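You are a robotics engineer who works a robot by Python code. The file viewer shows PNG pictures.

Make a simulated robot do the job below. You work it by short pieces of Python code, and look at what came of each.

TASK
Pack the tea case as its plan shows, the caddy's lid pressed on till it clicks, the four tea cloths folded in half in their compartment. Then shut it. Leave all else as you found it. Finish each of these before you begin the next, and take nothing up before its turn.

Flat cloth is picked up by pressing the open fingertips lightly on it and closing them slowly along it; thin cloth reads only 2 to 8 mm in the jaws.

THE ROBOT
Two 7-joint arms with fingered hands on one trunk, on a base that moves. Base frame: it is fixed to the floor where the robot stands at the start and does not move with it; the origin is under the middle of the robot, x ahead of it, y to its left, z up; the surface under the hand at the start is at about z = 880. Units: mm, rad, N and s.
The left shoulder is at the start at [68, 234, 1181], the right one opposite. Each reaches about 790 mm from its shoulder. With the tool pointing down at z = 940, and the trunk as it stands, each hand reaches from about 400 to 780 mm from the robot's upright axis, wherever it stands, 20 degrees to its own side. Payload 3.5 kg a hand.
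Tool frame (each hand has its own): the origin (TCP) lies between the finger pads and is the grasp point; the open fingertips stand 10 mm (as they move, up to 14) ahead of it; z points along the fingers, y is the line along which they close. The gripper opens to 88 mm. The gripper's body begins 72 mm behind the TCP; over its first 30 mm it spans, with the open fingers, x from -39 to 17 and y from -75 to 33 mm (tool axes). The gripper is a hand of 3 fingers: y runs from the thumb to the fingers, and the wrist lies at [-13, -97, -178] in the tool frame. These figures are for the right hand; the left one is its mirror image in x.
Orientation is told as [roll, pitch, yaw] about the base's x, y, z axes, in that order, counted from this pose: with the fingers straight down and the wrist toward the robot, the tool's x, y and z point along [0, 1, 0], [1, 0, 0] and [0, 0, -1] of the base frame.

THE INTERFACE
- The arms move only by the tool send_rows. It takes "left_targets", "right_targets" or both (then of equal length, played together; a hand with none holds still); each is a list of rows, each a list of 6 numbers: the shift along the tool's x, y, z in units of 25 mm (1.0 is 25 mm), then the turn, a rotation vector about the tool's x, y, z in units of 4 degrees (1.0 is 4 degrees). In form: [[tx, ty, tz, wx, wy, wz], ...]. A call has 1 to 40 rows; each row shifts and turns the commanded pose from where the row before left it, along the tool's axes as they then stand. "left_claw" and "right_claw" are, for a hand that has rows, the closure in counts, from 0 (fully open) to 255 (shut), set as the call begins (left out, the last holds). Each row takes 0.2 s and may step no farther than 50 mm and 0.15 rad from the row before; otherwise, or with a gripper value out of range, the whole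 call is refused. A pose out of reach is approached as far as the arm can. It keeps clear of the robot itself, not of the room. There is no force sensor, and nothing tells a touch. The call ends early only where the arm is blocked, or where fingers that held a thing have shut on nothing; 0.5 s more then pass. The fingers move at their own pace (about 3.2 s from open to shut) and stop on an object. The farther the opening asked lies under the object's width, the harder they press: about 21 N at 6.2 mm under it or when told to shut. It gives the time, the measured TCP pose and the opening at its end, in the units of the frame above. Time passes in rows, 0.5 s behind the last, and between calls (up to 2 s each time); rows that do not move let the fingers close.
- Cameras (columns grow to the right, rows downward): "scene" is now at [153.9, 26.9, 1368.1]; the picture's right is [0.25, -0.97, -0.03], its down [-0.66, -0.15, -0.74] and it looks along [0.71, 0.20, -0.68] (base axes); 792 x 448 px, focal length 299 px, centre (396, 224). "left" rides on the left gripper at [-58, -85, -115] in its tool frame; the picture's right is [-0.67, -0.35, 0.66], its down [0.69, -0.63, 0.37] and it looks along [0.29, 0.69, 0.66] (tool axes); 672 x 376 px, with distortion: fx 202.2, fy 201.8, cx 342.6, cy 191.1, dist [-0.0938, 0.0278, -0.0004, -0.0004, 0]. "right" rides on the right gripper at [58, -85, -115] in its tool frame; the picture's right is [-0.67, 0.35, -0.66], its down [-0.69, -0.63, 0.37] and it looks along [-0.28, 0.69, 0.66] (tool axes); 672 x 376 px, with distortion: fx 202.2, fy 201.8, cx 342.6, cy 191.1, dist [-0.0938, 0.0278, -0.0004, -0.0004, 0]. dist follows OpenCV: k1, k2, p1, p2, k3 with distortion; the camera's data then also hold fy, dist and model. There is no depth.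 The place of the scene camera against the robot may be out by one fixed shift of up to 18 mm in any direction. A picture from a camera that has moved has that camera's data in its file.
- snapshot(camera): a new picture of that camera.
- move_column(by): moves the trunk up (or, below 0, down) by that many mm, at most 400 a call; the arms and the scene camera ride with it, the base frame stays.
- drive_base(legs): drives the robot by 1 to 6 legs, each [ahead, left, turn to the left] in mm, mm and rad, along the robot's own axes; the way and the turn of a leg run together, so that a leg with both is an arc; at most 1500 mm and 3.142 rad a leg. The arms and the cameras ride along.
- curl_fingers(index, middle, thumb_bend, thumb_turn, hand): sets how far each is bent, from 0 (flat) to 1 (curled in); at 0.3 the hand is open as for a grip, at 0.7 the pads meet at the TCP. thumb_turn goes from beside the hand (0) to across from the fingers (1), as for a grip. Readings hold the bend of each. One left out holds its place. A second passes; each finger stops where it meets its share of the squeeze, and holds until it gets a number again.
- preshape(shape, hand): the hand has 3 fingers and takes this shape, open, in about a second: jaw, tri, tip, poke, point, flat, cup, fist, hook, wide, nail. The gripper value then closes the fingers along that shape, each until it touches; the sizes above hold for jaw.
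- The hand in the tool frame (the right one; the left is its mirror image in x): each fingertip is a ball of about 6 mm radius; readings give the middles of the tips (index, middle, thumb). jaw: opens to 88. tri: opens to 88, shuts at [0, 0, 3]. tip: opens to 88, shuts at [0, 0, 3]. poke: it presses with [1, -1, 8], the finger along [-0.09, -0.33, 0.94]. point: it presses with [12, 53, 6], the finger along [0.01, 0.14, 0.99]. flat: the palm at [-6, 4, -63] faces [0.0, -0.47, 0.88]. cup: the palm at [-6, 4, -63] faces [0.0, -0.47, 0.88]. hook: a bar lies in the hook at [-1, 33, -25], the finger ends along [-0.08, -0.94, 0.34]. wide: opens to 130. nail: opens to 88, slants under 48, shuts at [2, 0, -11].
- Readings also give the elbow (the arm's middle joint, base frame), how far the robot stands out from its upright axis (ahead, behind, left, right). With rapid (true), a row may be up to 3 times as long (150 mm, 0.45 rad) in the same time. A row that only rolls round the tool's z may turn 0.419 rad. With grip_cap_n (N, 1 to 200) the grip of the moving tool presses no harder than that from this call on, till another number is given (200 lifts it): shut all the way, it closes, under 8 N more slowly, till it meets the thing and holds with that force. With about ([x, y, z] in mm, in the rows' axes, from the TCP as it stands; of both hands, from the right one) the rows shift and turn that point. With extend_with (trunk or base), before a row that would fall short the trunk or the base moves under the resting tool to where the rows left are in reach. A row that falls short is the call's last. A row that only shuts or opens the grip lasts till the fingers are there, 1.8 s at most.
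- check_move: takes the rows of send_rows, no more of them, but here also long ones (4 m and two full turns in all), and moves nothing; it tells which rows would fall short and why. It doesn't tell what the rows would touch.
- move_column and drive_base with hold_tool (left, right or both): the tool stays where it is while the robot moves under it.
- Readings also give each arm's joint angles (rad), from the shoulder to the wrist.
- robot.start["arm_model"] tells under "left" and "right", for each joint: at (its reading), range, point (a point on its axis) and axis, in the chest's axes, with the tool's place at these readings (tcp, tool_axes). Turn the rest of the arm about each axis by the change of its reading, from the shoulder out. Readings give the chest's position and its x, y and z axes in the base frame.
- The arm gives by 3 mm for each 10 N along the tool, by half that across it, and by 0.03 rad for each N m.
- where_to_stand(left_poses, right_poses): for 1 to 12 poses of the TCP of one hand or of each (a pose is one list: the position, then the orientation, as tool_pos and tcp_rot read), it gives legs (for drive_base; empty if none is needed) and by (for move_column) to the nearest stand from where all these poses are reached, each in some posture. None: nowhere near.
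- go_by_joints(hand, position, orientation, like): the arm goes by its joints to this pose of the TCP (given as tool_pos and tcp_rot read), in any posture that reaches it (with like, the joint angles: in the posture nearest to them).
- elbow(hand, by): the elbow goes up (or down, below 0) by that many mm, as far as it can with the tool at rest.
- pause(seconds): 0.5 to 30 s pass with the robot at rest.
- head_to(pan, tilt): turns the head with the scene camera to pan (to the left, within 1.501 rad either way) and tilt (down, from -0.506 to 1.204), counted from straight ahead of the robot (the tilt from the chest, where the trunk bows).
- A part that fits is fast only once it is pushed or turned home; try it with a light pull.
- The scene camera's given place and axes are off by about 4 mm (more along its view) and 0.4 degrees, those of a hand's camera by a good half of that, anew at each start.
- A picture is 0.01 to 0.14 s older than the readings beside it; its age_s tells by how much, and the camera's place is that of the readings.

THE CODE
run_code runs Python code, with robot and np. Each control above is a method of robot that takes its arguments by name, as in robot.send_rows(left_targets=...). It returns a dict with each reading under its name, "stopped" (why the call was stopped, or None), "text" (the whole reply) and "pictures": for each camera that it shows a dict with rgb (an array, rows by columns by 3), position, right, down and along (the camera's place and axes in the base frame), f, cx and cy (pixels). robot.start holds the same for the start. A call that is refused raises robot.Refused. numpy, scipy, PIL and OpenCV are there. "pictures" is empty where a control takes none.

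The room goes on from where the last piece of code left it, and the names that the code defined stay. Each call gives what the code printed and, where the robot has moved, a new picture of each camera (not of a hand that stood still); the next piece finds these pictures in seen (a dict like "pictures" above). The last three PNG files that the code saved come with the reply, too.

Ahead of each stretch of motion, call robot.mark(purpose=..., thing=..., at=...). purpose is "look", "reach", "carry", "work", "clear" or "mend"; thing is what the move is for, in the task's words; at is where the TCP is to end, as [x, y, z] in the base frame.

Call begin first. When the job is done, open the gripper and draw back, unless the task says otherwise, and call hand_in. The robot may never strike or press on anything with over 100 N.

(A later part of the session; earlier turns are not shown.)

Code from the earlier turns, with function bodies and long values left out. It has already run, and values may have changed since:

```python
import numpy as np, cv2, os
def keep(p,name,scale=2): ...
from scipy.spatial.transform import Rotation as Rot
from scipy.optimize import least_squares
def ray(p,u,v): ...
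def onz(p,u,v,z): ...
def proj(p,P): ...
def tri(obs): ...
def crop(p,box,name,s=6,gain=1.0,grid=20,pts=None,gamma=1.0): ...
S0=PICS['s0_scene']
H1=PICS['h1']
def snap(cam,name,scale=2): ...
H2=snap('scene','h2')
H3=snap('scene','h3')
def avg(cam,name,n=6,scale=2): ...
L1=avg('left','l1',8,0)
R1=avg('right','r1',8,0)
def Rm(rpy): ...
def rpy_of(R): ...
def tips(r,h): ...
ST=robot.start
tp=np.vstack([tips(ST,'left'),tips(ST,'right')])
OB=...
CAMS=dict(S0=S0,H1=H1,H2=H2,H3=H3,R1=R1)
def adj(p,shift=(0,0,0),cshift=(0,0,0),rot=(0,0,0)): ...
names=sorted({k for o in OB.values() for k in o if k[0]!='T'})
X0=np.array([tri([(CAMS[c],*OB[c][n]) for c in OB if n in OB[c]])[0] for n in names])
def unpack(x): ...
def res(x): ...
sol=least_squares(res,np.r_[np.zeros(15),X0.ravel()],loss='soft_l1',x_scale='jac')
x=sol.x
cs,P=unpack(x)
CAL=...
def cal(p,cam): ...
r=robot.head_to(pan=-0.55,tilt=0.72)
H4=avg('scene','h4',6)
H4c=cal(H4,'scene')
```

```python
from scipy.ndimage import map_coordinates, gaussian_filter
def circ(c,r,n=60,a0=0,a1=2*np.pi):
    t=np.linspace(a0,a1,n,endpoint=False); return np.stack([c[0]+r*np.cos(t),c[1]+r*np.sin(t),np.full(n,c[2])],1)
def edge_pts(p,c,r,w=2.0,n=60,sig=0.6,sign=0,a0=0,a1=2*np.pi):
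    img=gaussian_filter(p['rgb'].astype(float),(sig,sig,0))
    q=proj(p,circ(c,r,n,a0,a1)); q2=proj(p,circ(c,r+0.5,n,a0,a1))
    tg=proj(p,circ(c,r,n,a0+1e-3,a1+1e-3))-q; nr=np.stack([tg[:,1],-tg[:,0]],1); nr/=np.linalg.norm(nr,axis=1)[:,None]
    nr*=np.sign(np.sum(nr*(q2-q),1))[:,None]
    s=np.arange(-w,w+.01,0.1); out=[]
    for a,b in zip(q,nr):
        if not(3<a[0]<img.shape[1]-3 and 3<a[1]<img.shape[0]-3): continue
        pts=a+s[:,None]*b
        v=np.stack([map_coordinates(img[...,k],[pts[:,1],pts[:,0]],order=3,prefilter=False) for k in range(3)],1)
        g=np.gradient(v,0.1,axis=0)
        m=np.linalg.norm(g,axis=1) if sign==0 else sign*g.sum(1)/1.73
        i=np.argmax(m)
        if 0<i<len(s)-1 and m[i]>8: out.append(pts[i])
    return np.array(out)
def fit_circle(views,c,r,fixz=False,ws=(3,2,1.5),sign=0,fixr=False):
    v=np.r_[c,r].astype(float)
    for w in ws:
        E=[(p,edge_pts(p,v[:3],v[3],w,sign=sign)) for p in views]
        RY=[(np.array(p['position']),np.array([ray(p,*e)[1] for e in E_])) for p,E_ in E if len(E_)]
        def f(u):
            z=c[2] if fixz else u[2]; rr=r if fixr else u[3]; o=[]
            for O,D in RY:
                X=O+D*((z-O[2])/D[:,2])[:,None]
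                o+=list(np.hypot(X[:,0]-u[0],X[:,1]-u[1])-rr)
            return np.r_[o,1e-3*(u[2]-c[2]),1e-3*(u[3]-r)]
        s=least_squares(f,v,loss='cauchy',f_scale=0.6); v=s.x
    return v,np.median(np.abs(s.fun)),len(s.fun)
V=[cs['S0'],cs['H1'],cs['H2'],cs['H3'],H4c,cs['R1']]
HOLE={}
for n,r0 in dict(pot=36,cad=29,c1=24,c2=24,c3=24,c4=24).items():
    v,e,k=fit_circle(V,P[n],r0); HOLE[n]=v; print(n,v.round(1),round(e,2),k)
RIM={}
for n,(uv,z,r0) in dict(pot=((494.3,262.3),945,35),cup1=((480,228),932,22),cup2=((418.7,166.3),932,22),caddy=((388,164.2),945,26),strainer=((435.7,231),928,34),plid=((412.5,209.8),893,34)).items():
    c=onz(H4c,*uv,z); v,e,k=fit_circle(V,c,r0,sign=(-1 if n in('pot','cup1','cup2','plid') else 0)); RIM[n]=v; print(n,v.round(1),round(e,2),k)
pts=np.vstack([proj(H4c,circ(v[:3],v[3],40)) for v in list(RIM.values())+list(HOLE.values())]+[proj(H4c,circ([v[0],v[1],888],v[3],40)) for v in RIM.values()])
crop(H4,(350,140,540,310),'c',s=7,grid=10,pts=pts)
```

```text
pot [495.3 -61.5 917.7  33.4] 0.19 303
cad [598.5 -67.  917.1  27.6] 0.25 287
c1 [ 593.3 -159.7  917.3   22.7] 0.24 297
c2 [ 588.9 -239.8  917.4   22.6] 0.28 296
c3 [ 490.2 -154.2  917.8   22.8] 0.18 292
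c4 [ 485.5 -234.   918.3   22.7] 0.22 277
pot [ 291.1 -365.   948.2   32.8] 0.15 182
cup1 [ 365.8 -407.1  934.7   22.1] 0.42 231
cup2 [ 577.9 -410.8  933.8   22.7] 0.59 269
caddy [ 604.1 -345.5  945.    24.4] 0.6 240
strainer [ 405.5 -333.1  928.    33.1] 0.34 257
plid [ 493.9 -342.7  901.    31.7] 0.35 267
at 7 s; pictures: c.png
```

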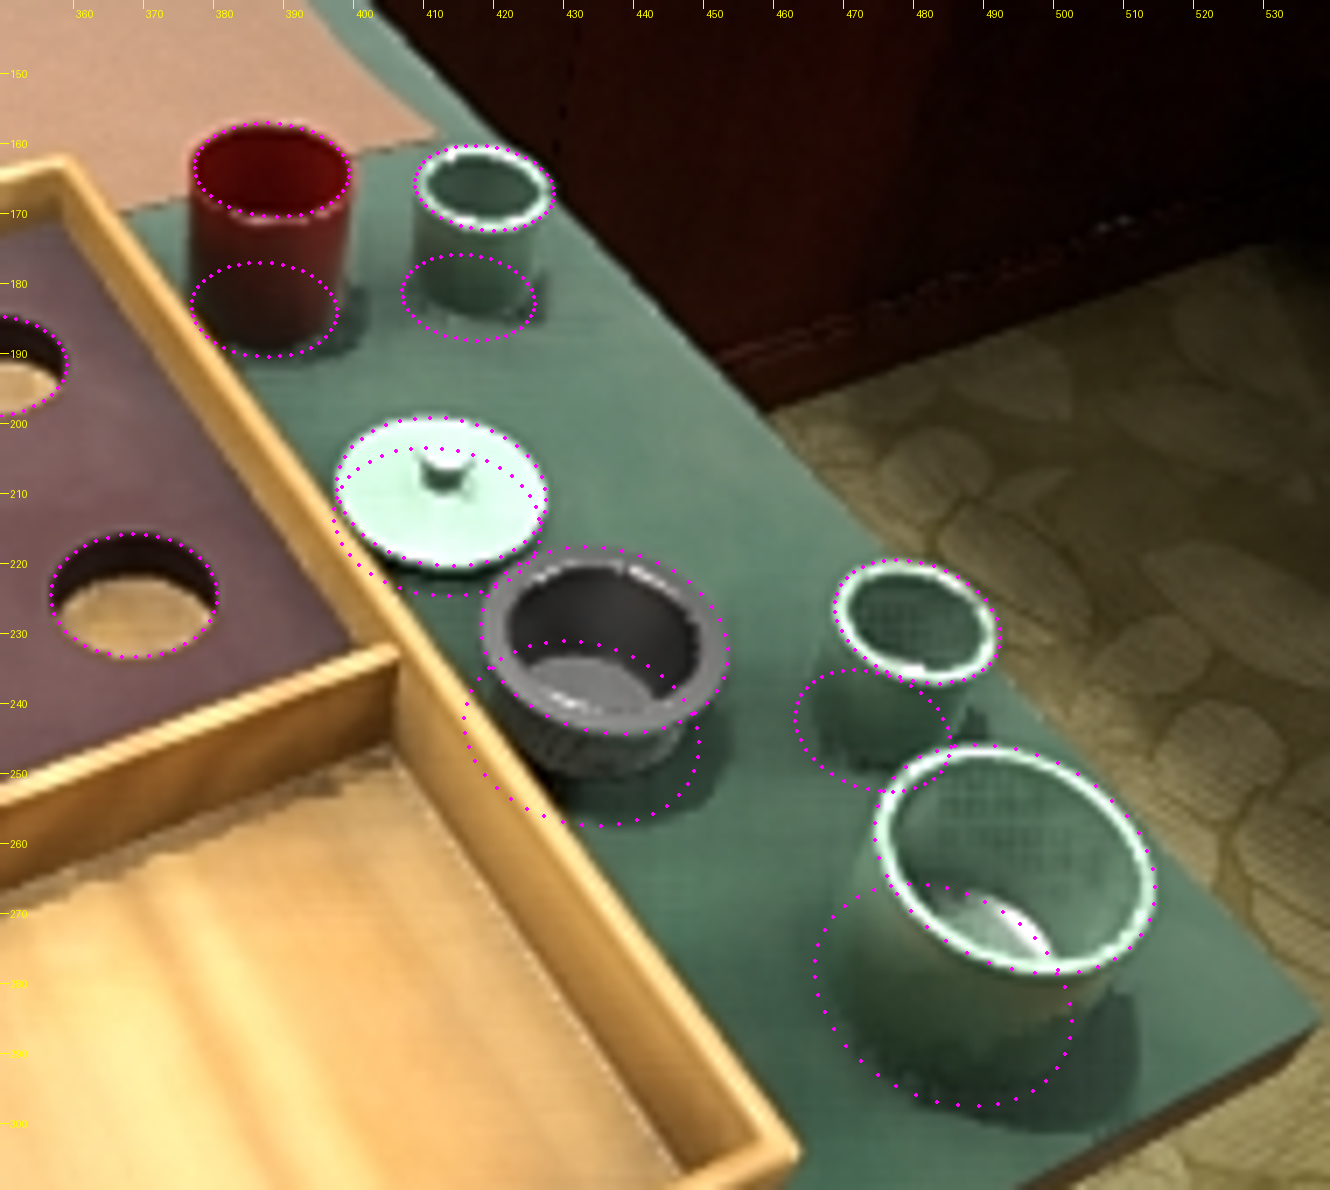

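```python
from scipy.spatial.transform import Slerp
STATE=dict(r=robot.snapshot(camera='scene'))
print([k for k in STATE['r']])
STATE['r']=r
CMD={}
def meas(h,r=None):
    r=r or STATE['r']; return np.array(r[h+'_tool_pos'],float),Rm(r[h+'_tcp_rot'])
def Y(yaw_deg,pitch=0,roll=0): return Rm(np.radians([roll,pitch,yaw_deg]))
def dense(start,wps,blend=30):
    P=[np.array(start[0],float)]+[np.array(w[0],float) for w in wps]
    Rs=[start[1]]
    for w in wps: Rs.append(w[1] if len(w)>1 and w[1] is not None else Rs[-1])
    n=len(P)-1; sl=Slerp(np.arange(n+1),Rot.from_matrix(np.array(Rs)))
    L=[max(np.linalg.norm(P[i+1]-P[i]),1e-6) for i in range(n)]
    u=np.linspace(0,n,200*n+1); pos=np.array([np.interp(u,np.arange(n+1),np.array(P)[:,k]) for k in range(3)]).T
    for i in range(1,n):
        b=wps[i-1][2] if len(wps[i-1])>2 else blend
        b=min(b,0.45*L[i-1],0.45*L[i])
        if b<=0.5: continue
        ua=i-b/L[i-1]; ub=i+b/L[i]; A=P[i]+(P[i-1]-P[i])*b/L[i-1]; B=P[i]+(P[i+1]-P[i])*b/L[i]
        m=(u>ua)&(u<ub); t=np.where(u[m]<i,0.5*(u[m]-ua)/(i-ua),0.5+0.5*(u[m]-i)/(ub-i))[:,None]
        pos[m]=(1-t)**2*A+2*t*(1-t)*P[i]+t*t*B
    return u,pos,sl
def plan(start,wps,v=36,w=0.11,blend=30,acc=12,vend=None,n=None):
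    u,pos,sl=dense(start,wps,blend); Rr=sl(u)
    dp=np.linalg.norm(np.diff(pos,axis=0),axis=1); da=(Rr[:-1].inv()*Rr[1:]).magnitude()
    ds=np.maximum(dp,da*v/w)+1e-9; s=np.r_[0,np.cumsum(ds)]; S=s[-1]
    sm=(s[1:]+s[:-1])/2; a2=acc if vend is None else vend
    vel=np.minimum(v,np.minimum(np.sqrt(2*acc*sm+ (0.3*acc)**2),np.sqrt(2*a2*(S-sm)+(0.3*a2)**2)))
    T=np.r_[0,np.cumsum(ds/vel)]; N=n or max(1,int(np.ceil(T[-1])))
    uu=np.interp(np.linspace(0,T[-1],N+1)[1:],T,u); uu=np.clip(uu,0,u[-1])
    pp=np.array([np.interp(uu,u,pos[:,k]) for k in range(3)]).T
    return list(zip(pp,sl(uu).as_matrix()))
def to_rows(start,poses):
    p,R=start; rows=[]
    for q,Q in poses:
        rows.append([float(a) for a in np.r_[R.T@(q-p)/25,Rot.from_matrix(R.T@Q).as_rotvec()/np.radians(4)]]); p,R=q,Q
    return rows
def claw(wd): return int(round(np.clip(255*(1-wd/88),0,255)))
def brief(r,hs=('left','right')):
    s='t %.1f stopped %s'%(r['t'],r['stopped'])
    for h in hs: s+='\n %s pos %s rot %s w %s elbow %s q %s'%(h,np.array(r[h+'_tool_pos']).tolist(),np.degrees(r[h+'_tcp_rot']).round(1).tolist(),r[h+'_width'],np.array(r[h+'_elbow']).tolist(),np.round(r[h+'_joint angles'],2).tolist())
    s+='\n chest %s base %s'%(np.array(r['chest position']).tolist(),np.array(r['robot x, y, heading']).tolist())
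    print(s)
def send(h,poses,width=None,start=None,hold=0,show=True,**kw):
    start=start or meas(h); rows=to_rows(start,poses)+[[0.]*6]*hold
    for i in range(0,len(rows),40):
        a={h+'_targets':rows[i:i+40]}
        if width is not None: a[h+'_claw']=claw(width)
        r=robot.send_rows(**a,**kw); STATE['r']=r
        if r['stopped']: print(r['text'].split('\n')[0]); break
    CMD[h]=poses[-1] if poses else start
    if show: brief(r,(h,))
    return r
def go(h,wps,width=None,cmd=False,hold=0,pk={},**kw):
    start=CMD[h] if cmd else meas(h)
    return send(h,plan(start,wps,**pk),width,start,hold,**kw)
def grip(h,width,rows=1,**kw):
    r=robot.send_rows(**{h+'_targets':[[0.]*6]*rows,h+'_claw':claw(width)},**kw); STATE['r']=r
    print('grip',r[h+'_width'],r['stopped'],r[h+'_fingertips'],r[h+'_tool_pos']); return r
def check(h,wps,start=None,full=False):
    start=start or meas(h); rows=to_rows(start,[(np.array(w[0],float),w[1]) for w in wps])
    r=robot.check_move(**{h+'_targets':rows}); 
    if full: print(r)
    else: print(r['text'])
    return r
r_=check('right',[([300,-340,1050],Y(20)),([291,-365,935],Y(20)),([291,-365,1020],Y(20)),([495,-61,1020],Y(20)),([495,-61,940],Y(20)),([495,-61,1020],Y(20)),([604,-345,935],Y(20)),([578,-411,925],Y(20)),([598,-67,945],Y(20))],full=True)
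```

```text
['stopped', 'text', 'taken', 'pictures']
{'stopped': None, 'text': 'right hand would fall short: row 1, 2, 3, 4, 7, 8, 9 (row 1: joint 4 at its end (1 is at the shoulder); short by 165.0 mm and 0.175 rad; another posture of the arm reaches the last pose; with extend_with the robot looks for a place from which the rows are in reach)\nright fingertips at the last pose, as now bent (base frame): [[641.0, -46.0, 945.0], [647.0, -58.0, 944.0], [550.0, -84.0, 946.0]]', 'right hand would fall short': 'row 1, 2, 3, 4, 7, 8, 9 (row 1: joint 4 at its end (1 is at the shoulder); short by 165.0 mm and 0.175 rad; another posture of the arm reaches the last pose; with extend_with the robot looks for a place from which the rows are in reach)', 'right fingertips at the last pose, as now bent (base frame)': [[641.0, -46.0, 945.0], [647.0, -58.0, 944.0], [550.0, -84.0, 946.0]], 'pictures': {}}
at 7 s; pictures: scene
```

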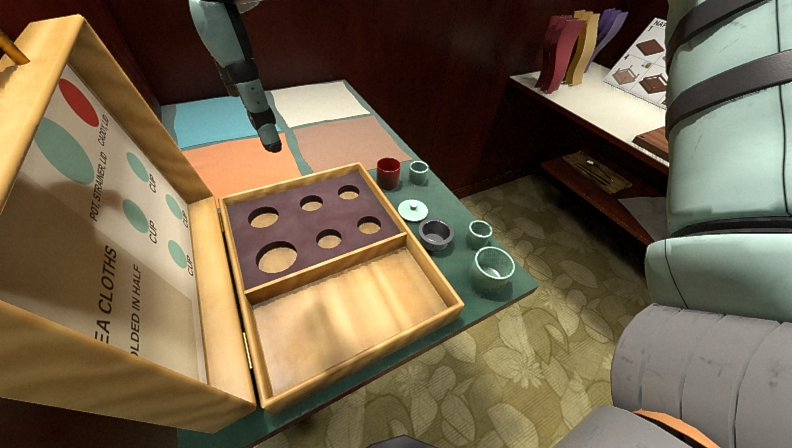

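```python
AM=robot.start['arm_model']
def fk(h,q):
    m=AM[h]; R=np.eye(3); t=np.zeros(3); pts=[];axs=[]
    for i in range(7):
        a=np.array(m['axis'][i]);a=a/np.linalg.norm(a);p=np.array(m['point'][i])
        pts.append(R@p+t);axs.append(R@a)
        Ri=Rot.from_rotvec(a*(q[i]-m['at'][i])).as_matrix()
        t=R@(p-Ri@p)+t; R=R@Ri
    return R@np.array(m['tcp'])+t, R@np.array(m['tool_axes']).T, np.array(pts), np.array(axs)
def chest(r=None):
    r=r or STATE['r']; return np.array(r['chest position'],float),np.array(r['chest axes'],float).T
def fkw(h,q,ch=None):
    c,C=ch or chest(); p,R,pts,ax=fk(h,q); return c+C@p,C@R,c+pts@C.T
for h in('left','right'):
    p,R,pts=fkw(h,STATE['r'][h+'_joint angles']); print(h,p,rpy_of(R),'\n',pts.round())
q=np.array(AM['right']['at'])
for q4 in (0.035,0.5,1,1.5,2,2.3,2.513):
    q[3]=q4; _,_,pts,_=fk('right',q); print(q4,np.linalg.norm(pts[5]-pts[1]).round())
def pose6(p,R): return [float(a) for a in np.r_[p,rpy_of(R)]]
ps=[pose6(p,Y(y)) for p,y in [([291,-365,935],10),([291,-365,1010],10),([495,-61,940],10),([495,-61,1020],10),([604,-345,935],0),([578,-411,925],0),([598,-67,945],10),([366,-407,925],0)]]
print(robot.where_to_stand(right_poses=ps)['text'])
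```

```text
left [ 425.51   239.8   1210.106] [-0.002  0.002  0.002] 
 [[  45.  173. 1164.]
 [  68.  234. 1182.]
 [ 104.  314. 1204.]
 [ 208.  486. 1272.]
 [ 260.  421. 1320.]
 [ 329.  253. 1388.]
 [ 362.  253. 1344.]]
right [ 392.677  -85.373 1221.202] [-0.    -0.002  0.003] 
 [[  45. -173. 1164.]
 [  65. -231. 1193.]
 [ 119. -283. 1242.]
 [ 259. -382. 1369.]
 [ 285. -292. 1392.]
 [ 295.  -98. 1399.]
 [ 329.  -98. 1355.]]
0.035 588.0
0.5 583.0
1 543.0
1.5 469.0
2 366.0
2.3 293.0
2.513 237.0
legs: []
by: -200.0
at 7 s; pictures: scene
```

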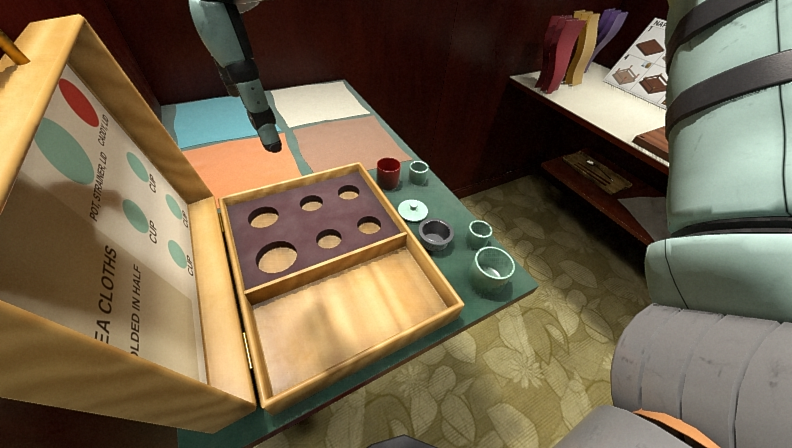

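```python
RNG=np.array(AM['right']['range'])
_AX={h:np.array([np.array(a)/np.linalg.norm(a) for a in AM[h]['axis']]) for h in AM}
_PT={h:np.array(AM[h]['point']) for h in AM}
def rod(a,t):
    K=np.array([[0,-a[2],a[1]],[a[2],0,-a[0]],[-a[1],a[0],0]]); return np.eye(3)+np.sin(t)*K+(1-np.cos(t))*K@K
def fk(h,q):
    m=AM[h]; R=np.eye(3); t=np.zeros(3); pts=np.zeros((7,3));axs=np.zeros((7,3))
    for i in range(7):
        a=_AX[h][i];p=_PT[h][i]; pts[i]=R@p+t;axs[i]=R@a
        Ri=rod(a,q[i]-m['at'][i]); t=R@(p-Ri@p)+t; R=R@Ri
    return R@np.array(m['tcp'])+t, R@np.array(m['tool_axes']).T, pts, axs
def ik(h,p,R,q0,ch=None,iters=60,center=0.02):
    c,C=ch or chest(); pt=C.T@(np.array(p,float)-c); Rt=C.T@R; q=np.array(q0,float)
    mid=RNG.mean(1); half=(RNG[:,1]-RNG[:,0])/2
    for it in range(iters):
        pp,RR,pts,ax=fk(h,q); e=np.r_[(pt-pp)/300,Rot.from_matrix(Rt@RR.T).as_rotvec()]
        if np.linalg.norm(e)<1e-4 and it>2: break
        J=np.vstack([np.cross(ax,pp-pts).T/300,ax.T]); Ji=J.T@np.linalg.inv(J@J.T+1e-3*np.eye(6))
        z=(q-mid)/half; g=-center*z**7*5
        dq=Ji@e+(np.eye(7)-np.linalg.pinv(J)@J)@g*(it<iters-15); m=np.abs(dq).max()
        if m>0.3: dq*=0.3/m
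        q=np.clip(q+dq,RNG[:,0],RNG[:,1])
    pp,RR,pts,ax=fk(h,q)
    return q,np.linalg.norm(pt-pp),Rot.from_matrix(Rt@RR.T).magnitude()
def track(h,start,wps,q0,ch=None,pr=True):
    q=np.array(q0,float); out=[]
    for w in wps:
        worst=0;mg=9
        for p,R in plan(start,[w],v=40,w=0.15,acc=100):
            q,ep,er=ik(h,p,R,q,ch,iters=30); worst=max(worst,ep+er*100); mg=min(mg,np.min(np.minimum(q-RNG[:,0],RNG[:,1]-q)))
        start=(np.array(w[0],float),w[1]); _,_,pts=fkw(h,q,ch); out.append((worst,mg,q.copy(),pts))
        if pr: print(np.round(w[0]),'err %.1f margin %.2f'%(worst,mg),q.round(2),'elbow',pts[3].round())
    return out
c,C=chest()
for dz in (0,100,200):
  for yw in (-15,0,15):
    print('dz',dz,'yaw',yw)
    st=meas('right'); st=(st[0]+[0,0,dz],st[1])
    o=track('right',st,[([330,-340,1040],Y(yw)),([291,-365,935],Y(yw)),([291,-365,1005],Y(yw)),([495,-61,1005],Y(yw)),([495,-61,940],Y(yw)),([604,-345,935],Y(yw))],STATE['r']['right_joint angles'],(c+[0,0,dz],C),pr=False)
    print([(round(a[0]),round(a[1],2)) for a in o])
```

```text
dz 0 yaw -15
[(81, np.float64(0.0)), (124, np.float64(0.0)), (137, np.float64(0.0)), (133, np.float64(0.0)), (0, np.float64(0.24)), (0, np.float64(0.26))]
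dz 0 yaw 0
[(63, np.float64(0.0)), (88, np.float64(0.0)), (97, np.float64(0.0)), (106, np.float64(0.0)), (0, np.float64(0.18)), (0, np.float64(0.21))]
dz 0 yaw 15
[(38, np.float64(0.0)), (40, np.float64(0.0)), (44, np.float64(0.0)), (55, np.float64(0.0)), (0, np.float64(0.19)), (2, np.float64(0.0))]
dz 100 yaw -15
[(102, np.float64(0.0)), (106, np.float64(0.0)), (90, np.float64(0.0)), (61, np.float64(0.0)), (0, np.float64(0.24)), (0, np.float64(0.21))]
dz 100 yaw 0
[(91, np.float64(0.0)), (94, np.float64(0.0)), (82, np.float64(0.0)), (61, np.float64(0.0)), (0, np.float64(0.08)), (0, np.float64(0.09))]
dz 100 yaw 15
[(72, np.float64(0.0)), (89, np.float64(0.0)), (59, np.float64(0.0)), (25, np.float64(0.0)), (0, np.float64(0.01)), (0, np.float64(0.06))]
dz 200 yaw -15
[(104, np.float64(0.0)), (176, np.float64(0.0)), (156, np.float64(0.0)), (149, np.float64(0.0)), (0, np.float64(0.23)), (0, np.float64(0.12))]
dz 200 yaw 0
[(86, np.float64(0.0)), (46, np.float64(0.0)), (34, np.float64(0.0)), (118, np.float64(0.0)), (0, np.float64(0.05)), (6, np.float64(0.0))]
dz 200 yaw 15
[(76, np.float64(0.0)), (0, np.float64(0.0)), (0, np.float64(0.04)), (67, np.float64(0.0)), (18, np.float64(0.0)), (19, np.float64(0.0))]
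at 7 s; pictures: none, as the robot has not moved
```

```python
for yw in (30,45,60,75,90):
    print('yaw',yw)
    o=track('right',meas('right'),[([400,-250,1120],Y(yw*0.7)),([310,-360,1020],Y(yw)),([291,-365,935],Y(yw)),([291,-365,1005],Y(yw)),([495,-61,1005],Y(45)),([495,-61,940],Y(45)),([405,-333,920],Y(45)),([604,-345,935],Y(20))],STATE['r']['right_joint angles'],pr=False)
    print([(round(a[0]),float(round(a[1],2))) for a in o], o[2][2].round(2), o[2][3][3].round())
    check('right',[([400,-250,1120],Y(yw*0.7)),([310,-360,1020],Y(yw)),([291,-365,935],Y(yw)),([291,-365,1005],Y(yw)),([495,-61,1005],Y(45)),([495,-61,940],Y(45)),([405,-333,920],Y(45)),([604,-345,935],Y(20))])
```

```text
yaw 30
[(0, 0.15), (66, 0.0), (62, 0.0), (74, 0.0), (42, 0.0), (0, 0.28), (90, 0.0), (73, 0.0)] [ 0.5   2.26 -1.11  2.47 -1.69  0.04 -3.  ] [  43. -490. 1335.]
right hand would fall short: row 2, 3, 4, 5, 7, 8 (row 2: joint 7 at its end (1 is at the shoulder); short by 97.0 mm and 0.087 rad; another posture of the arm reaches the last pose; with extend_with the robot looks for a place from which the rows are in reach)
right fingertips at the last pose, as now bent (base frame): [[648.0, -323.0, 934.0], [653.0, -336.0, 933.0], [556.0, -362.0, 935.0]]
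yaw 45
[(7, 0.0), (124, 0.0), (129, 0.0), (131, 0.0), (104, 0.0), (0, 0.47), (91, 0.0), (73, 0.0)] [ 2.09  2.3  -2.4   2.32 -1.55  0.78 -3.  ] [ -15. -522. 1214.]
right hand would fall short: row 1, 2, 3, 4, 5, 7, 8 (row 1: joint 7 at its end (1 is at the shoulder); short by 6.0 mm and 0.017 rad; another posture of the arm reaches the last pose; with extend_with the robot looks for a place from which the rows are in reach)
right fingertips at the last pose, as now bent (base frame): [[648.0, -324.0, 934.0], [653.0, -336.0, 933.0], [556.0, -362.0, 935.0]]
yaw 60
[(44, 0.0), (172, 0.0), (235, 0.0), (179, 0.0), (151, 0.0), (0, 0.53), (91, 0.0), (73, 0.0)] [ 2.59  2.4  -2.57  2.09 -1.5   1.21 -3.  ] [   3. -524. 1160.]
right hand would fall short: row 1, 2, 3, 4, 5, 7, 8 (row 1: joint 7 at its end (1 is at the shoulder); short by 37.0 mm and 0.14 rad; another posture of the arm reaches the last pose; with extend_with the robot looks for a place from which the rows are in reach)
right fingertips at the last pose, as now bent (base frame): [[648.0, -323.0, 934.0], [653.0, -336.0, 933.0], [556.0, -362.0, 935.0]]
yaw 75
[(83, 0.0), (229, 0.0), (248, 0.0), (234, 0.0), (261, 0.0), (0, 0.51), (91, 0.0), (73, 0.0)] [ 1.92  1.94 -2.3   2.01 -0.96  0.93 -3.  ] [  84. -526. 1258.]
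right hand would fall short: row 1, 2, 3, 4, 5, 7, 8 (row 1: joint 7 at its end (1 is at the shoulder); short by 60.0 mm and 0.279 rad; another posture of the arm reaches the last pose; with extend_with the robot looks for a place from which the rows are in reach)
right fingertips at the last pose, as now bent (base frame): [[648.0, -324.0, 934.0], [653.0, -336.0, 933.0], [556.0, -362.0, 935.0]]
yaw 90
[(116, 0.0), (246, 0.0), (254, 0.0), (251, 0.0), (219, 0.0), (0, 0.45), (91, 0.0), (73, 0.0)] [ 0.06  1.44 -0.02  1.91 -1.57  1.59 -3.  ] [  78. -538. 1122.]
right hand would fall short: row 1, 2, 3, 4, 5, 7, 8 (row 1: joint 7 at its end (1 is at the shoulder); short by 77.0 mm and 0.454 rad; another posture of the arm reaches the last pose; with extend_with the robot looks for a place from which the rows are in reach)
right fingertips at the last pose, as now bent (base frame): [[647.0, -324.0, 934.0], [653.0, -336.0, 933.0], [556.0, -362.0, 935.0]]
at 7 s; pictures: scene
```

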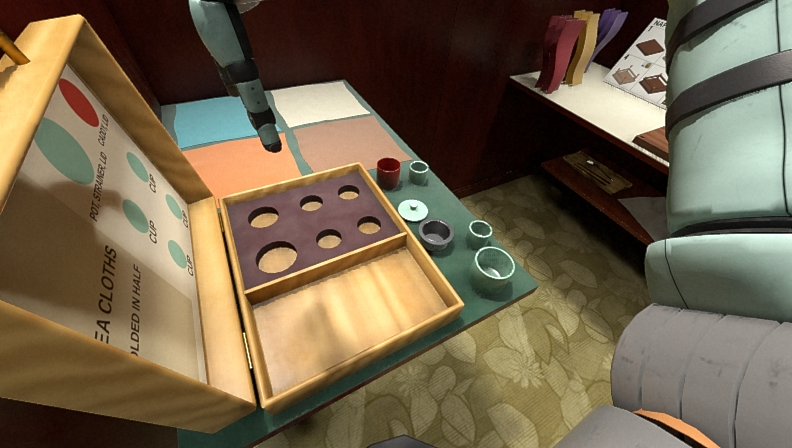

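```python
rng=np.random.default_rng(0)
def margin(q): return float(np.min(np.minimum(q-RNG[:,0],RNG[:,1]-q)))
def allik(h,p,R,ch=None,n=30):
    out=[]
    for i in range(n):
        q0=RNG[:,0]+(RNG[:,1]-RNG[:,0])*(0.15+0.7*rng.random(7))
        q,ep,er=ik(h,p,R,q0,ch,iters=70)
        if ep<1 and er<0.01: out.append(q)
    return out
def show_ik(h,p,R,ch=None,n=24):
    S=allik(h,p,R,ch,n)
    for sg in (1,-1):
        T=[q for q in S if q[5]*sg>0]
        if not T: print('   branch',sg,'none'); continue
        q=max(T,key=margin); print('   branch',sg,len(T),'m %.2f'%margin(q),q.round(2),'elbow',fkw(h,q,ch)[2][3].round())
import time;t0=time.time()
for p,ys in [([291,-365,935],(0,30,60,90)),([291,-365,1005],(0,30,60,90)),([495,-61,940],(0,45)),([604,-345,935],(0,45))]:
    for y in ys:
        print(p,y); show_ik('right',p,Y(y))
print(time.time()-t0)
```

```text
[291, -365, 935] 0
   branch 1 none
   branch -1 none
[291, -365, 935] 30
   branch 1 9 m 0.10 [-0.67  1.24  0.59  2.41 -2.04  1.1   2.75] elbow [ -56. -523. 1116.]
   branch -1 12 m 0.07 [-0.08  0.49  0.69  2.44  2.03 -2.34  0.51] elbow [  13. -399.  909.]
[291, -365, 935] 60
   branch 1 10 m 0.29 [-0.59  1.37  0.52  2.22 -1.61  1.2   2.  ] elbow [ -22. -535. 1136.]
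   branch -1 10 m 0.30 [-0.76  1.5   0.59  2.21  2.23 -1.01 -0.61] elbow [ -13. -538. 1181.]
[291, -365, 935] 90
   branch 1 8 m 0.44 [-0.37  1.55  0.28  2.07 -1.42  1.42  1.38] elbow [  33. -542. 1164.]
   branch -1 8 m 0.30 [-0.06  0.99  0.4   2.09  2.56 -2.22 -0.34] elbow [  40. -498. 1006.]
[291, -365, 1005] 0
   branch 1 none
   branch -1 none
[291, -365, 1005] 30
   branch 1 10 m 0.09 [-0.79  1.33  0.93  2.43 -1.84  1.18  2.76] elbow [ -53. -529. 1160.]
   branch -1 6 m 0.09 [-0.86  1.36  0.96  2.42  1.95 -1.12  0.24] elbow [ -54. -529. 1172.]
[291, -365, 1005] 60
   branch 1 14 m 0.28 [-0.86  1.5   0.92  2.23 -1.39  1.21  2.01] elbow [ -22. -535. 1197.]
   branch -1 8 m 0.26 [-0.3   1.18  0.69  2.26  2.38 -1.74 -0.08] elbow [  -3. -525. 1074.]
[291, -365, 1005] 90
   branch 1 13 m 0.44 [-0.61  1.64  0.67  2.07 -1.29  1.52  1.38] elbow [  28. -540. 1205.]
   branch -1 6 m 0.24 [ 1.93  0.15  2.03  2.15 -0.78 -2.62 -2.39] elbow [ 362. -186. 1239.]
[495, -61, 940] 0
   branch 1 6 m 0.30 [ 0.66 -0.1  -0.26  1.93  2.05  2.35  2.63] elbow [ 221. -180.  918.]
   branch -1 9 m 0.56 [ 0.98  0.51 -0.77  1.95  1.22 -2.2   1.89] elbow [ 305. -323. 1011.]
[495, -61, 940] 45
   branch 1 8 m 0.31 [ 1.52  0.97 -1.47  1.91 -2.25  0.91 -2.69] elbow [ 324. -394. 1187.]
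   branch -1 9 m 0.63 [ 0.73  0.23 -0.27  1.88  1.3  -2.08  0.65] elbow [ 255. -273.  939.]
[604, -345, 935] 0
   branch 1 2 m 0.31 [ 1.19  1.26 -1.17  1.54 -2.27  1.01 -2.7 ] elbow [ 250. -476. 1162.]
   branch -1 18 m 1.00 [ 0.73  0.69 -0.06  1.51  1.13 -1.72  0.74] elbow [ 248. -402.  996.]
[604, -345, 935] 45
   branch 1 6 m 0.93 [ 1.46  1.23 -1.6   1.2  -1.06  0.86  2.08] elbow [ 272. -457. 1198.]
   branch -1 13 m 1.14 [ 0.85  0.77 -0.09  1.18  1.7  -1.72 -0.17] elbow [ 268. -413. 1034.]
3.1464874744415283
at 7 s; pictures: none, as the robot has not moved
```

```python
crop(S0,(570,0,792,240),'c',s=5,gamma=0.6,grid=10)
crop(R1,(270,130,560,340),'c2',s=4,gamma=0.6,grid=10)
crop(S0,(90,0,330,170),'c3',s=5,gamma=0.6,grid=10)
```

```text
at 7 s; pictures: c.png, c2.png, c3.png
```

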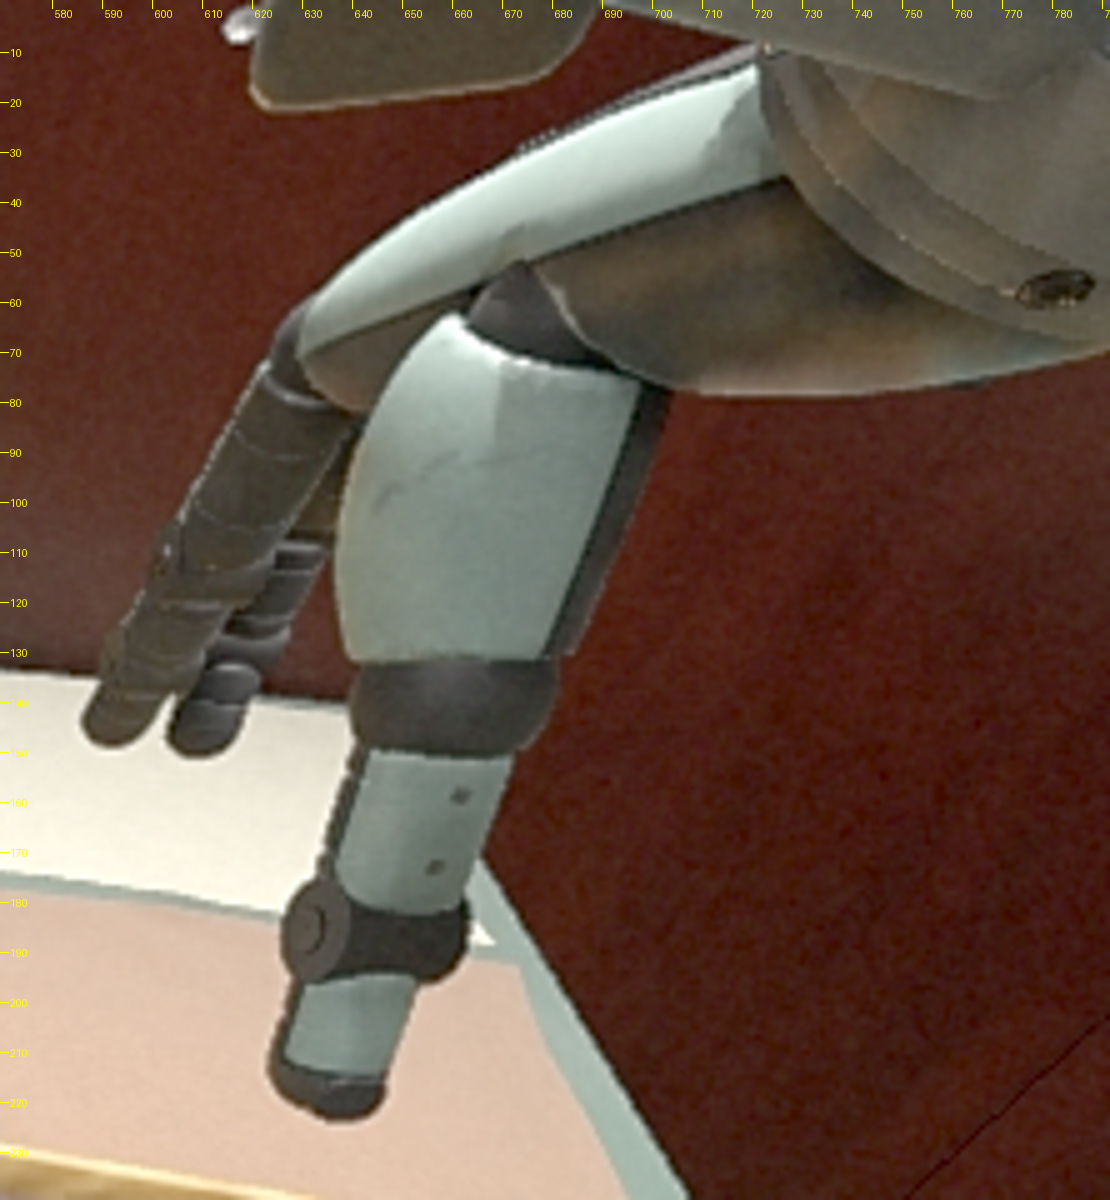

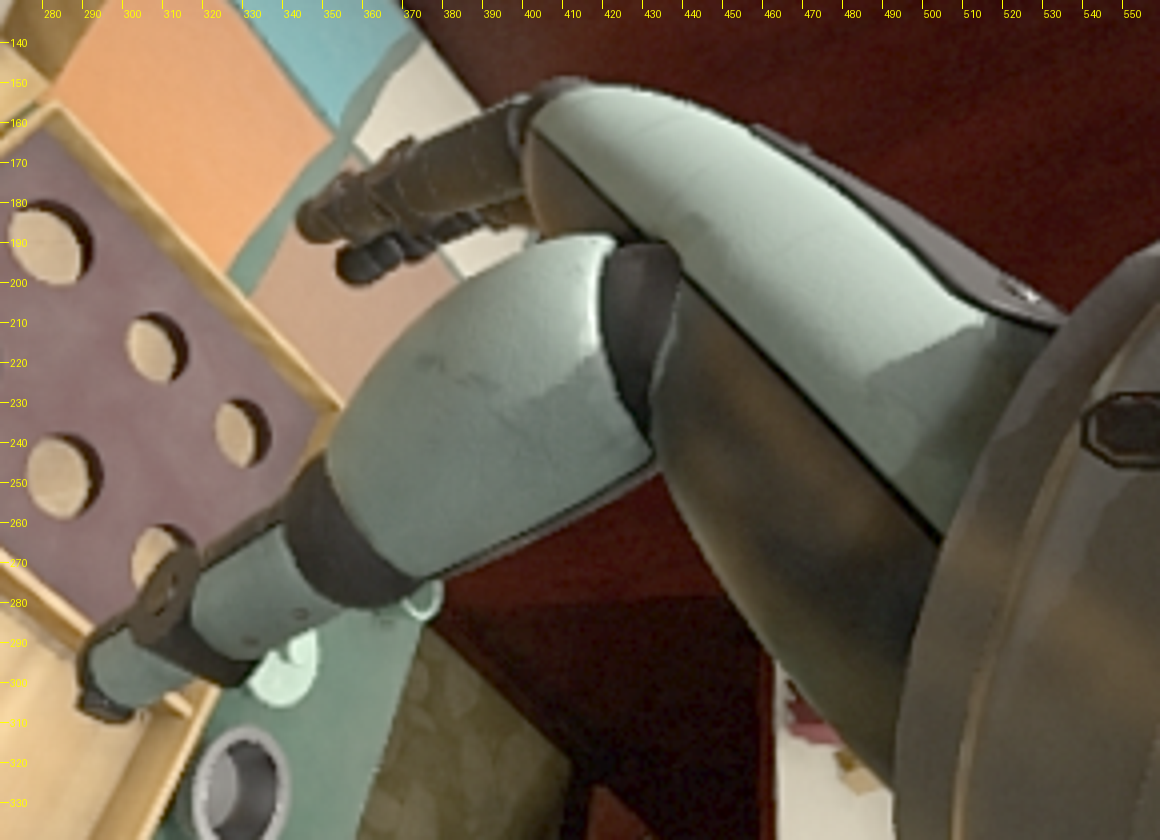

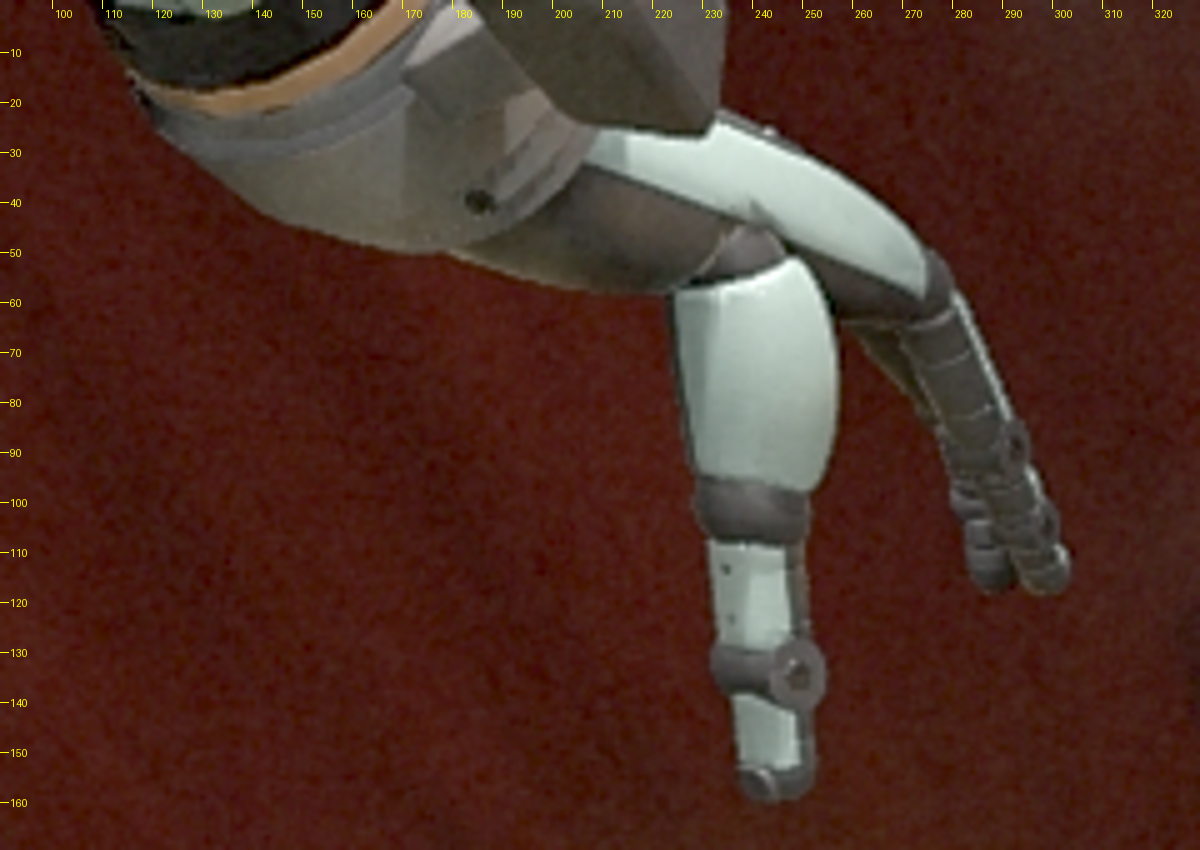

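```python
pr_,Rr_=meas('right',ST); pl_,Rl_=meas('left',ST)
HP=dict(th_tip=((636,215),(296,303)),th_ip=((645,186),(317,285)),th_mcp=((660,140),(355,264)),th_mid=((665,100),(392,232)),th_base=((678,66),(428,212)),ix_tip=((592,142.5),(349,184.5)),ix_dip=((601,130),(359,179)),ix_pip=((612,111),(373,173)),ix_mcp=((634,70),(408,162)),screw=((780.5,57),(552,237)))
for n,(a,b) in HP.items():
    X,e=tri([(cs['S0'],*a),(cs['R1'],*b)]); print(n,(Rr_.T@(X-pr_)).round(1),e)
# widths
for n,wpx,uv in [('th_tip',22,(636,215)),('th_ip',37,(645,186)),('th_mcp',42,(660,140)),('th_mid',55,(665,100)),('ix',14,(592,142)),('ix_pip',22,(612,111))]:
    X,e=tri([(cs['S0'],*HP.get(n,HP['ix_tip'])[0]),(cs['R1'],*HP.get(n,HP['ix_tip'])[1])]); d=(X-cs['S0']['position'])@cs['S0']['along']; print(n,round(wpx*d/299.4/1.2,1))
for n,uv in dict(camA=(621,20),camB=(684,14)).items():
    o,d=ray(cs['S0'],*uv); print(n,[(Rr_.T@(o+d*t-pr_)).round() for t in (140,160,180,200)])
print([onz(cal(H3,'scene'),*uv,z).round() for z in (600,750) for uv in [(80,290),(60,190),(35,380),(10,177)]])
print('stool',[onz(cal(H3,'scene'),*uv,450).round() for uv in [(372,210),(390,325),(360,335)]])
```

```text
th_tip [  3.7 -59.   -4.7] [0.7, 0.7]
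th_ip [  4.8 -50.5 -20.8] [0.3, 0.3]
th_mcp [  7.3 -43.2 -47.3] [0.1, 0.1]
th_mid [  9.8 -32.3 -65.9] [0.4, 0.4]
th_base [ 11.2 -29.1 -82.4] [0.4, 0.4]
ix_tip [ 7.3 43.8 -1.1] [0.6, 0.6]
ix_dip [  5.9  44.  -12.9] [0.5, 0.5]
ix_pip [  7.1  37.1 -32. ] [0.6, 0.6]
ix_mcp [ 10.7  19.9 -66.8] [0.6, 0.6]
screw [ -17.8  -35.1 -101. ] [12.6, 12.6]
th_tip 11.5
th_ip 18.9
th_mcp 20.0
th_mid 25.5
ix 10.3
ix_pip 14.6
camA [array([  70., -101., -113.]), array([  64.,  -82., -110.]), array([  58.,  -63., -107.]), array([  52.,  -44., -104.])]
camB [array([  55., -106., -115.]), array([  47.,  -88., -113.]), array([  39.,  -70., -110.]), array([  31.,  -52., -108.])]
[array([-450.,  934.,  600.]), array([-464., 1458.,  600.]), array([-572.,  737.,  600.]), array([-626., 1701.,  600.]), array([-335.,  757.,  750.]), array([-346., 1173.,  750.]), array([-431.,  600.,  750.]), array([-474., 1366.,  750.])]
stool [array([391., 696., 450.]), array([184., 323., 450.]), array([100., 357., 450.])]
at 7 s; pictures: none, as the robot has not moved
```

```python
def bearing_line(p,uvs):
    o=np.array(p['position'])[:2]; d=np.mean([ (lambda v:v[:2]/np.linalg.norm(v[:2]))(ray(p,*uv)[1]) for uv in uvs],0); return o,d/np.linalg.norm(d),[round(np.degrees(np.arctan2(*ray(p,*uv)[1][1::-1])),1) for uv in uvs]
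lL=bearing_line(L1,[(408,62),(440,118),(480,193),(509,250)]); lS=bearing_line(cs['S0'],[(407,45),(407,90),(407,108)]); lH=bearing_line(cs['H3'],[(775,5),(757,28),(738,48)])
print(lL,lS,lH)
for l in (lS,lH):
    t=np.linalg.solve(np.c_[lL[1],-l[1]],l[0]-lL[0]); print(lL[0]+t[0]*lL[1])
# hand spheres (right hand), by opening
def hand_sph(h,wd=88):
    k=(88-wd)/2; S=[]
    def cap(a,b,ra,rb,n=4):
        for t in np.linspace(0,1,n): S.append(np.r_[np.array(a)*(1-t)+np.array(b)*t,ra*(1-t)+rb*t])
    th=[((0,-50+k,2),6.5),((2,-45+0.75*k,-17),9.5),((4,-37+0.45*k,-44),10.5),((6,-27+0.2*k,-63),13),((6,-23,-80),13)]
    for a,b in zip(th[:-1],th[1:]): cap(a[0],b[0],a[1],b[1])
    for x0,x1 in((5,8),(-9,-13)):
        f=[((x0,50-k,3),6.3),((x0,50-0.8*k,-10),7),((x0*0.7+x1*0.3,44-0.5*k,-29),8),((x1,25,-64),10)]
        for a,b in zip(f[:-1],f[1:]): cap(a[0],b[0],a[1],b[1])
    for xx in(3,-11,-25): cap((xx,17,-74),(xx,-30,-110),14,17,6)
    cap((-11,-42,-118),(-13,-97,-178),33,45,5)
    cap((58,-88,-118),(40,-80,-130),24,22,3)
    S=np.array(S)
    if h=='left': S[:,0]*=-1
    return S
CY=np.radians(-2.8); RC=Rot.from_euler('z',CY).as_matrix()
def box(c,half,R=np.eye(3)): return (np.array(c,float),np.array(half,float),R)
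def sdbox(P,b):
    q=np.abs((P-b[0])@b[2])-b[1]; return np.linalg.norm(np.maximum(q,0),axis=1)+np.minimum(q.max(1),0)
RL=RC@Rot.from_euler('x',-np.radians(7.0)).as_matrix()
C0=np.array([275,15.4,0])
OBS=dict(table=box(np.array([266,119,864])+RC@[475,-284,0],[475,284,22],RC),
 lid=box(np.array([277.5,18.5,943])+RL@[194,24.5,146],[194,24.5,146],RL),
 handle=box([475,72,1250],[68,8,22],RC),
 case=box(C0+[0,0,910]+RC@[194,-146,0],[194,146,26],RC),
 wall=box(np.array([500,110,1000])+RC@[1000,1000,0],[1000,1000,1000],RC),
 back=box(np.array([1190,-500,1000])+RC@[200,0,0],[200,2000,1000],RC))
def clear(h,p,R,wd=88,skip=()):
    S=hand_sph(h,wd); Pw=p+S[:,:3]@R.T
    return {n:round(float((sdbox(Pw,b)-S[:,3]).min()),1) for n,b in OBS.items() if n not in skip}
def armclear(h,q,ch=None):
    _,_,pts=fkw(h,q,ch); t=np.linspace(0,1,8)[:,None]
    Pw=np.vstack([pts[2]*(1-t)+pts[3]*t,pts[4]*(1-t)+pts[5]*t]); rr=np.r_[np.full(8,58),np.linspace(52,42,8)]
    return {n:round(float((sdbox(Pw,b)-rr).min())) for n,b in OBS.items()}
q0=np.array(STATE['r']['right_joint angles'])
tgt=(np.array([305,-362,1035.]),Y(70))
S=[q for q in allik('right',*tgt,n=60) if q[5]<0 and margin(q)>0.15]
S.sort(key=lambda q:fkw('right',q)[2][3][2])
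for q in S[::2]:
    path=[fkw('right',q0+(q-q0)*t) for t in np.linspace(0,1,21)]
    print(q.round(2),'elb',fkw('right',q)[2][3].round(),'minclear',min(min(clear('right',p,R).values()) for p,R,_ in path),'ymax',max(p[1] for p,R,_ in path).round(),'xmax',max(p[0] for p,R,_ in path).round(),'z',min(p[2] for p,R,_ in path).round(),max(p[2] for p,R,_ in path).round())
```

```text
(array([343.5, 182.9]), array([ 0.918, -0.396]), [np.float64(-21.9), np.float64(-22.1), np.float64(-23.0), np.float64(-26.3)]) (array([162.518,  27.172]), array([0.975, 0.224]), [np.float64(12.9), np.float64(13.0), np.float64(13.0)]) (array([112.187,  73.321]), array([0.996, 0.087]), [np.float64(5.0), np.float64(4.9), np.float64(5.1)])
[515.97  108.485]
[515.955 108.492]
[ 0.03  1.1   0.61  2.17  2.64 -2.17  0.12] elb [  61. -516. 1041.] minclear -1.0 ymax 34.0 xmax 549.0 z 1035.0 1448.0
[ 0.03  1.1   0.61  2.17  2.64 -2.17  0.12] elb [  61. -517. 1041.] minclear -0.9 ymax 34.0 xmax 549.0 z 1035.0 1448.0
[ 0.03  1.11  0.61  2.17  2.64 -2.16  0.11] elb [  61. -517. 1042.] minclear -0.6 ymax 33.0 xmax 549.0 z 1035.0 1447.0
[ 0.02  1.11  0.61  2.17  2.64 -2.16  0.11] elb [  60. -517. 1043.] minclear -0.4 ymax 33.0 xmax 549.0 z 1035.0 1447.0
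[ 0.01  1.13  0.61  2.17  2.62 -2.12  0.08] elb [  57. -520. 1048.] minclear -1.6 ymax 31.0 xmax 549.0 z 1035.0 1444.0
[-0.05  1.19  0.61  2.16  2.59 -2.01 -0.01] elb [  47. -526. 1065.] minclear -0.8 ymax 26.0 xmax 549.0 z 1035.0 1434.0
[-0.75  1.59  0.91  2.13  2.61 -1.37 -0.55] elb [   8. -538. 1207.] minclear 37.8 ymax -20.0 xmax 531.0 z 1035.0 1372.0
[ 2.06  0.19  2.02  2.21 -0.74 -2.56 -2.1 ] elb [ 351. -186. 1280.] minclear 54.7 ymax 89.0 xmax 393.0 z 1035.0 1574.0
[ 2.06  0.19  2.02  2.21 -0.75 -2.55 -2.11] elb [ 351. -187. 1281.] minclear 54.8 ymax 89.0 xmax 393.0 z 1035.0 1574.0
at 7 s; pictures: none, as the robot has not moved
```

```python
OBS['wall']=box(np.array([514,107,1000])+RC@[1000,1000,0],[1000,1000,1000],RC)
tgt=(np.array([305,-362,1045.]),Y(70))
qa,_,_=ik('right',*tgt,[-0.3,1.35,0.7,2.15,2.45,-1.65,-0.2],center=0)
print(qa.round(2),fkw('right',qa)[2][3])
for mid in [([470,-300,1200],Y(10)),([500,-350,1180],Y(15)),([450,-250,1220],Y(10))]:
    o=track('right',meas('right'),[mid],q0); check('right',[mid])
    q1=o[0][2]; path=[fkw('right',q1+(qa-q1)*t) for t in np.linspace(0,1,11)]
    print(np.array([p for p,_,_ in path]).round().tolist(), min(min(clear('right',p,R).values()) for p,R,_ in path))
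```

```text
[-0.29  1.4   0.68  2.15  2.59 -1.7  -0.25] [  23.631 -540.594 1133.728]
[ 470 -300 1200] err 0.0 margin 0.02 [ 1.99  1.68 -1.4   1.96 -1.86  1.48 -2.98] elbow [ 156. -498. 1302.]
every row is in reach
right fingertips at the last pose, as now bent (base frame): [[516.0, -287.0, 1199.0], [520.0, -301.0, 1198.0], [420.0, -309.0, 1200.0]]
[[470.0, -300.0, 1200.0], [455.0, -206.0, 1208.0], [441.0, -145.0, 1257.0], [451.0, -136.0, 1321.0], [489.0, -178.0, 1363.0], [535.0, -249.0, 1353.0], [563.0, -319.0, 1288.0], [549.0, -364.0, 1194.0], [491.0, -379.0, 1107.0], [403.0, -373.0, 1055.0], [305.0, -362.0, 1045.0]] 105.1
[ 500 -350 1180] err 31.1 margin 0.00 [ 2.08  1.7  -1.65  1.78 -1.68  1.29 -3.  ] elbow [ 151. -499. 1303.]
right hand would fall short: row 1 (row 1: joint 7 at its end (1 is at the shoulder); short by 46.0 mm and 0.035 rad; another posture of the arm reaches the last pose; with extend_with the robot looks for a place from which the rows are in reach)
right fingertips at the last pose, as now bent (base frame): [[545.0, -333.0, 1179.0], [550.0, -346.0, 1178.0], [451.0, -363.0, 1180.0]]
[[502.0, -343.0, 1183.0], [503.0, -246.0, 1205.0], [504.0, -189.0, 1257.0], [519.0, -184.0, 1313.0], [549.0, -226.0, 1340.0], [579.0, -291.0, 1317.0], [586.0, -349.0, 1249.0], [557.0, -382.0, 1162.0], [491.0, -387.0, 1088.0], [402.0, -376.0, 1048.0], [305.0, -362.0, 1045.0]] 105.1
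[ 450 -250 1220] err 0.0 margin 0.15 [ 2.07  1.6  -1.36  2.02 -1.9   1.58 -2.85] elbow [ 173. -485. 1316.]
every row is in reach
right fingertips at the last pose, as now bent (base frame): [[496.0, -237.0, 1219.0], [500.0, -251.0, 1218.0], [400.0, -259.0, 1220.0]]
[[450.0, -250.0, 1220.0], [424.0, -163.0, 1220.0], [403.0, -107.0, 1266.0], [411.0, -100.0, 1333.0], [455.0, -144.0, 1380.0], [513.0, -219.0, 1374.0], [552.0, -295.0, 1308.0], [546.0, -348.0, 1210.0], [492.0, -370.0, 1117.0], [404.0, -369.0, 1059.0], [305.0, -362.0, 1045.0]] 105.1
at 7 s; pictures: scene
```

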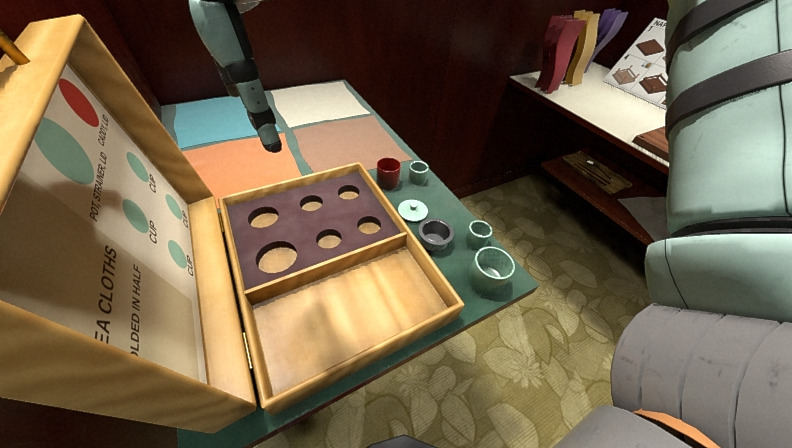

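```python
robot.mark(purpose='reach',thing='pot',at=[291,-365,938])
go('right',[([440,-245,1220],Y(5))])
try:
    r=robot.go_by_joints(hand='right',position=[298,-363,1030],orientation=[0,0,float(np.radians(70))],like=[float(a) for a in qa]); STATE['r']=r; brief(r)
except robot.Refused as e: print('refused',e)
```

```text
t 9.9 stopped None
 right pos [438.4, -245.6, 1221.2] rot [0.0, -0.3, 5.0] w 87.6 elbow [173.0, -485.0, 1316.0] q [2.05, 1.6, -1.29, 2.08, -1.97, 1.68, -2.75]
 chest [8.4, -0.1, 1167.6] base [-1.3, -1.7, -0.002]
t 14.5 stopped None
 left pos [428.6, 238.9, 1208.1] rot [-0.1, 0.2, 0.0] w 87.6 elbow [209.0, 486.0, 1273.0] q [1.62, 1.49, -0.76, 2.13, 2.22, -2.01, 1.72]
 right pos [298.0, -363.0, 1029.9] rot [0.2, 0.0, 69.8] w 87.9 elbow [12.0, -539.0, 1126.0] q [-0.34, 1.36, 0.69, 2.18, 2.55, -1.69, -0.27]
 chest [7.4, -0.6, 1168.7] base [-1.3, -1.7, -0.002]
at 14 s; pictures: scene, right
```

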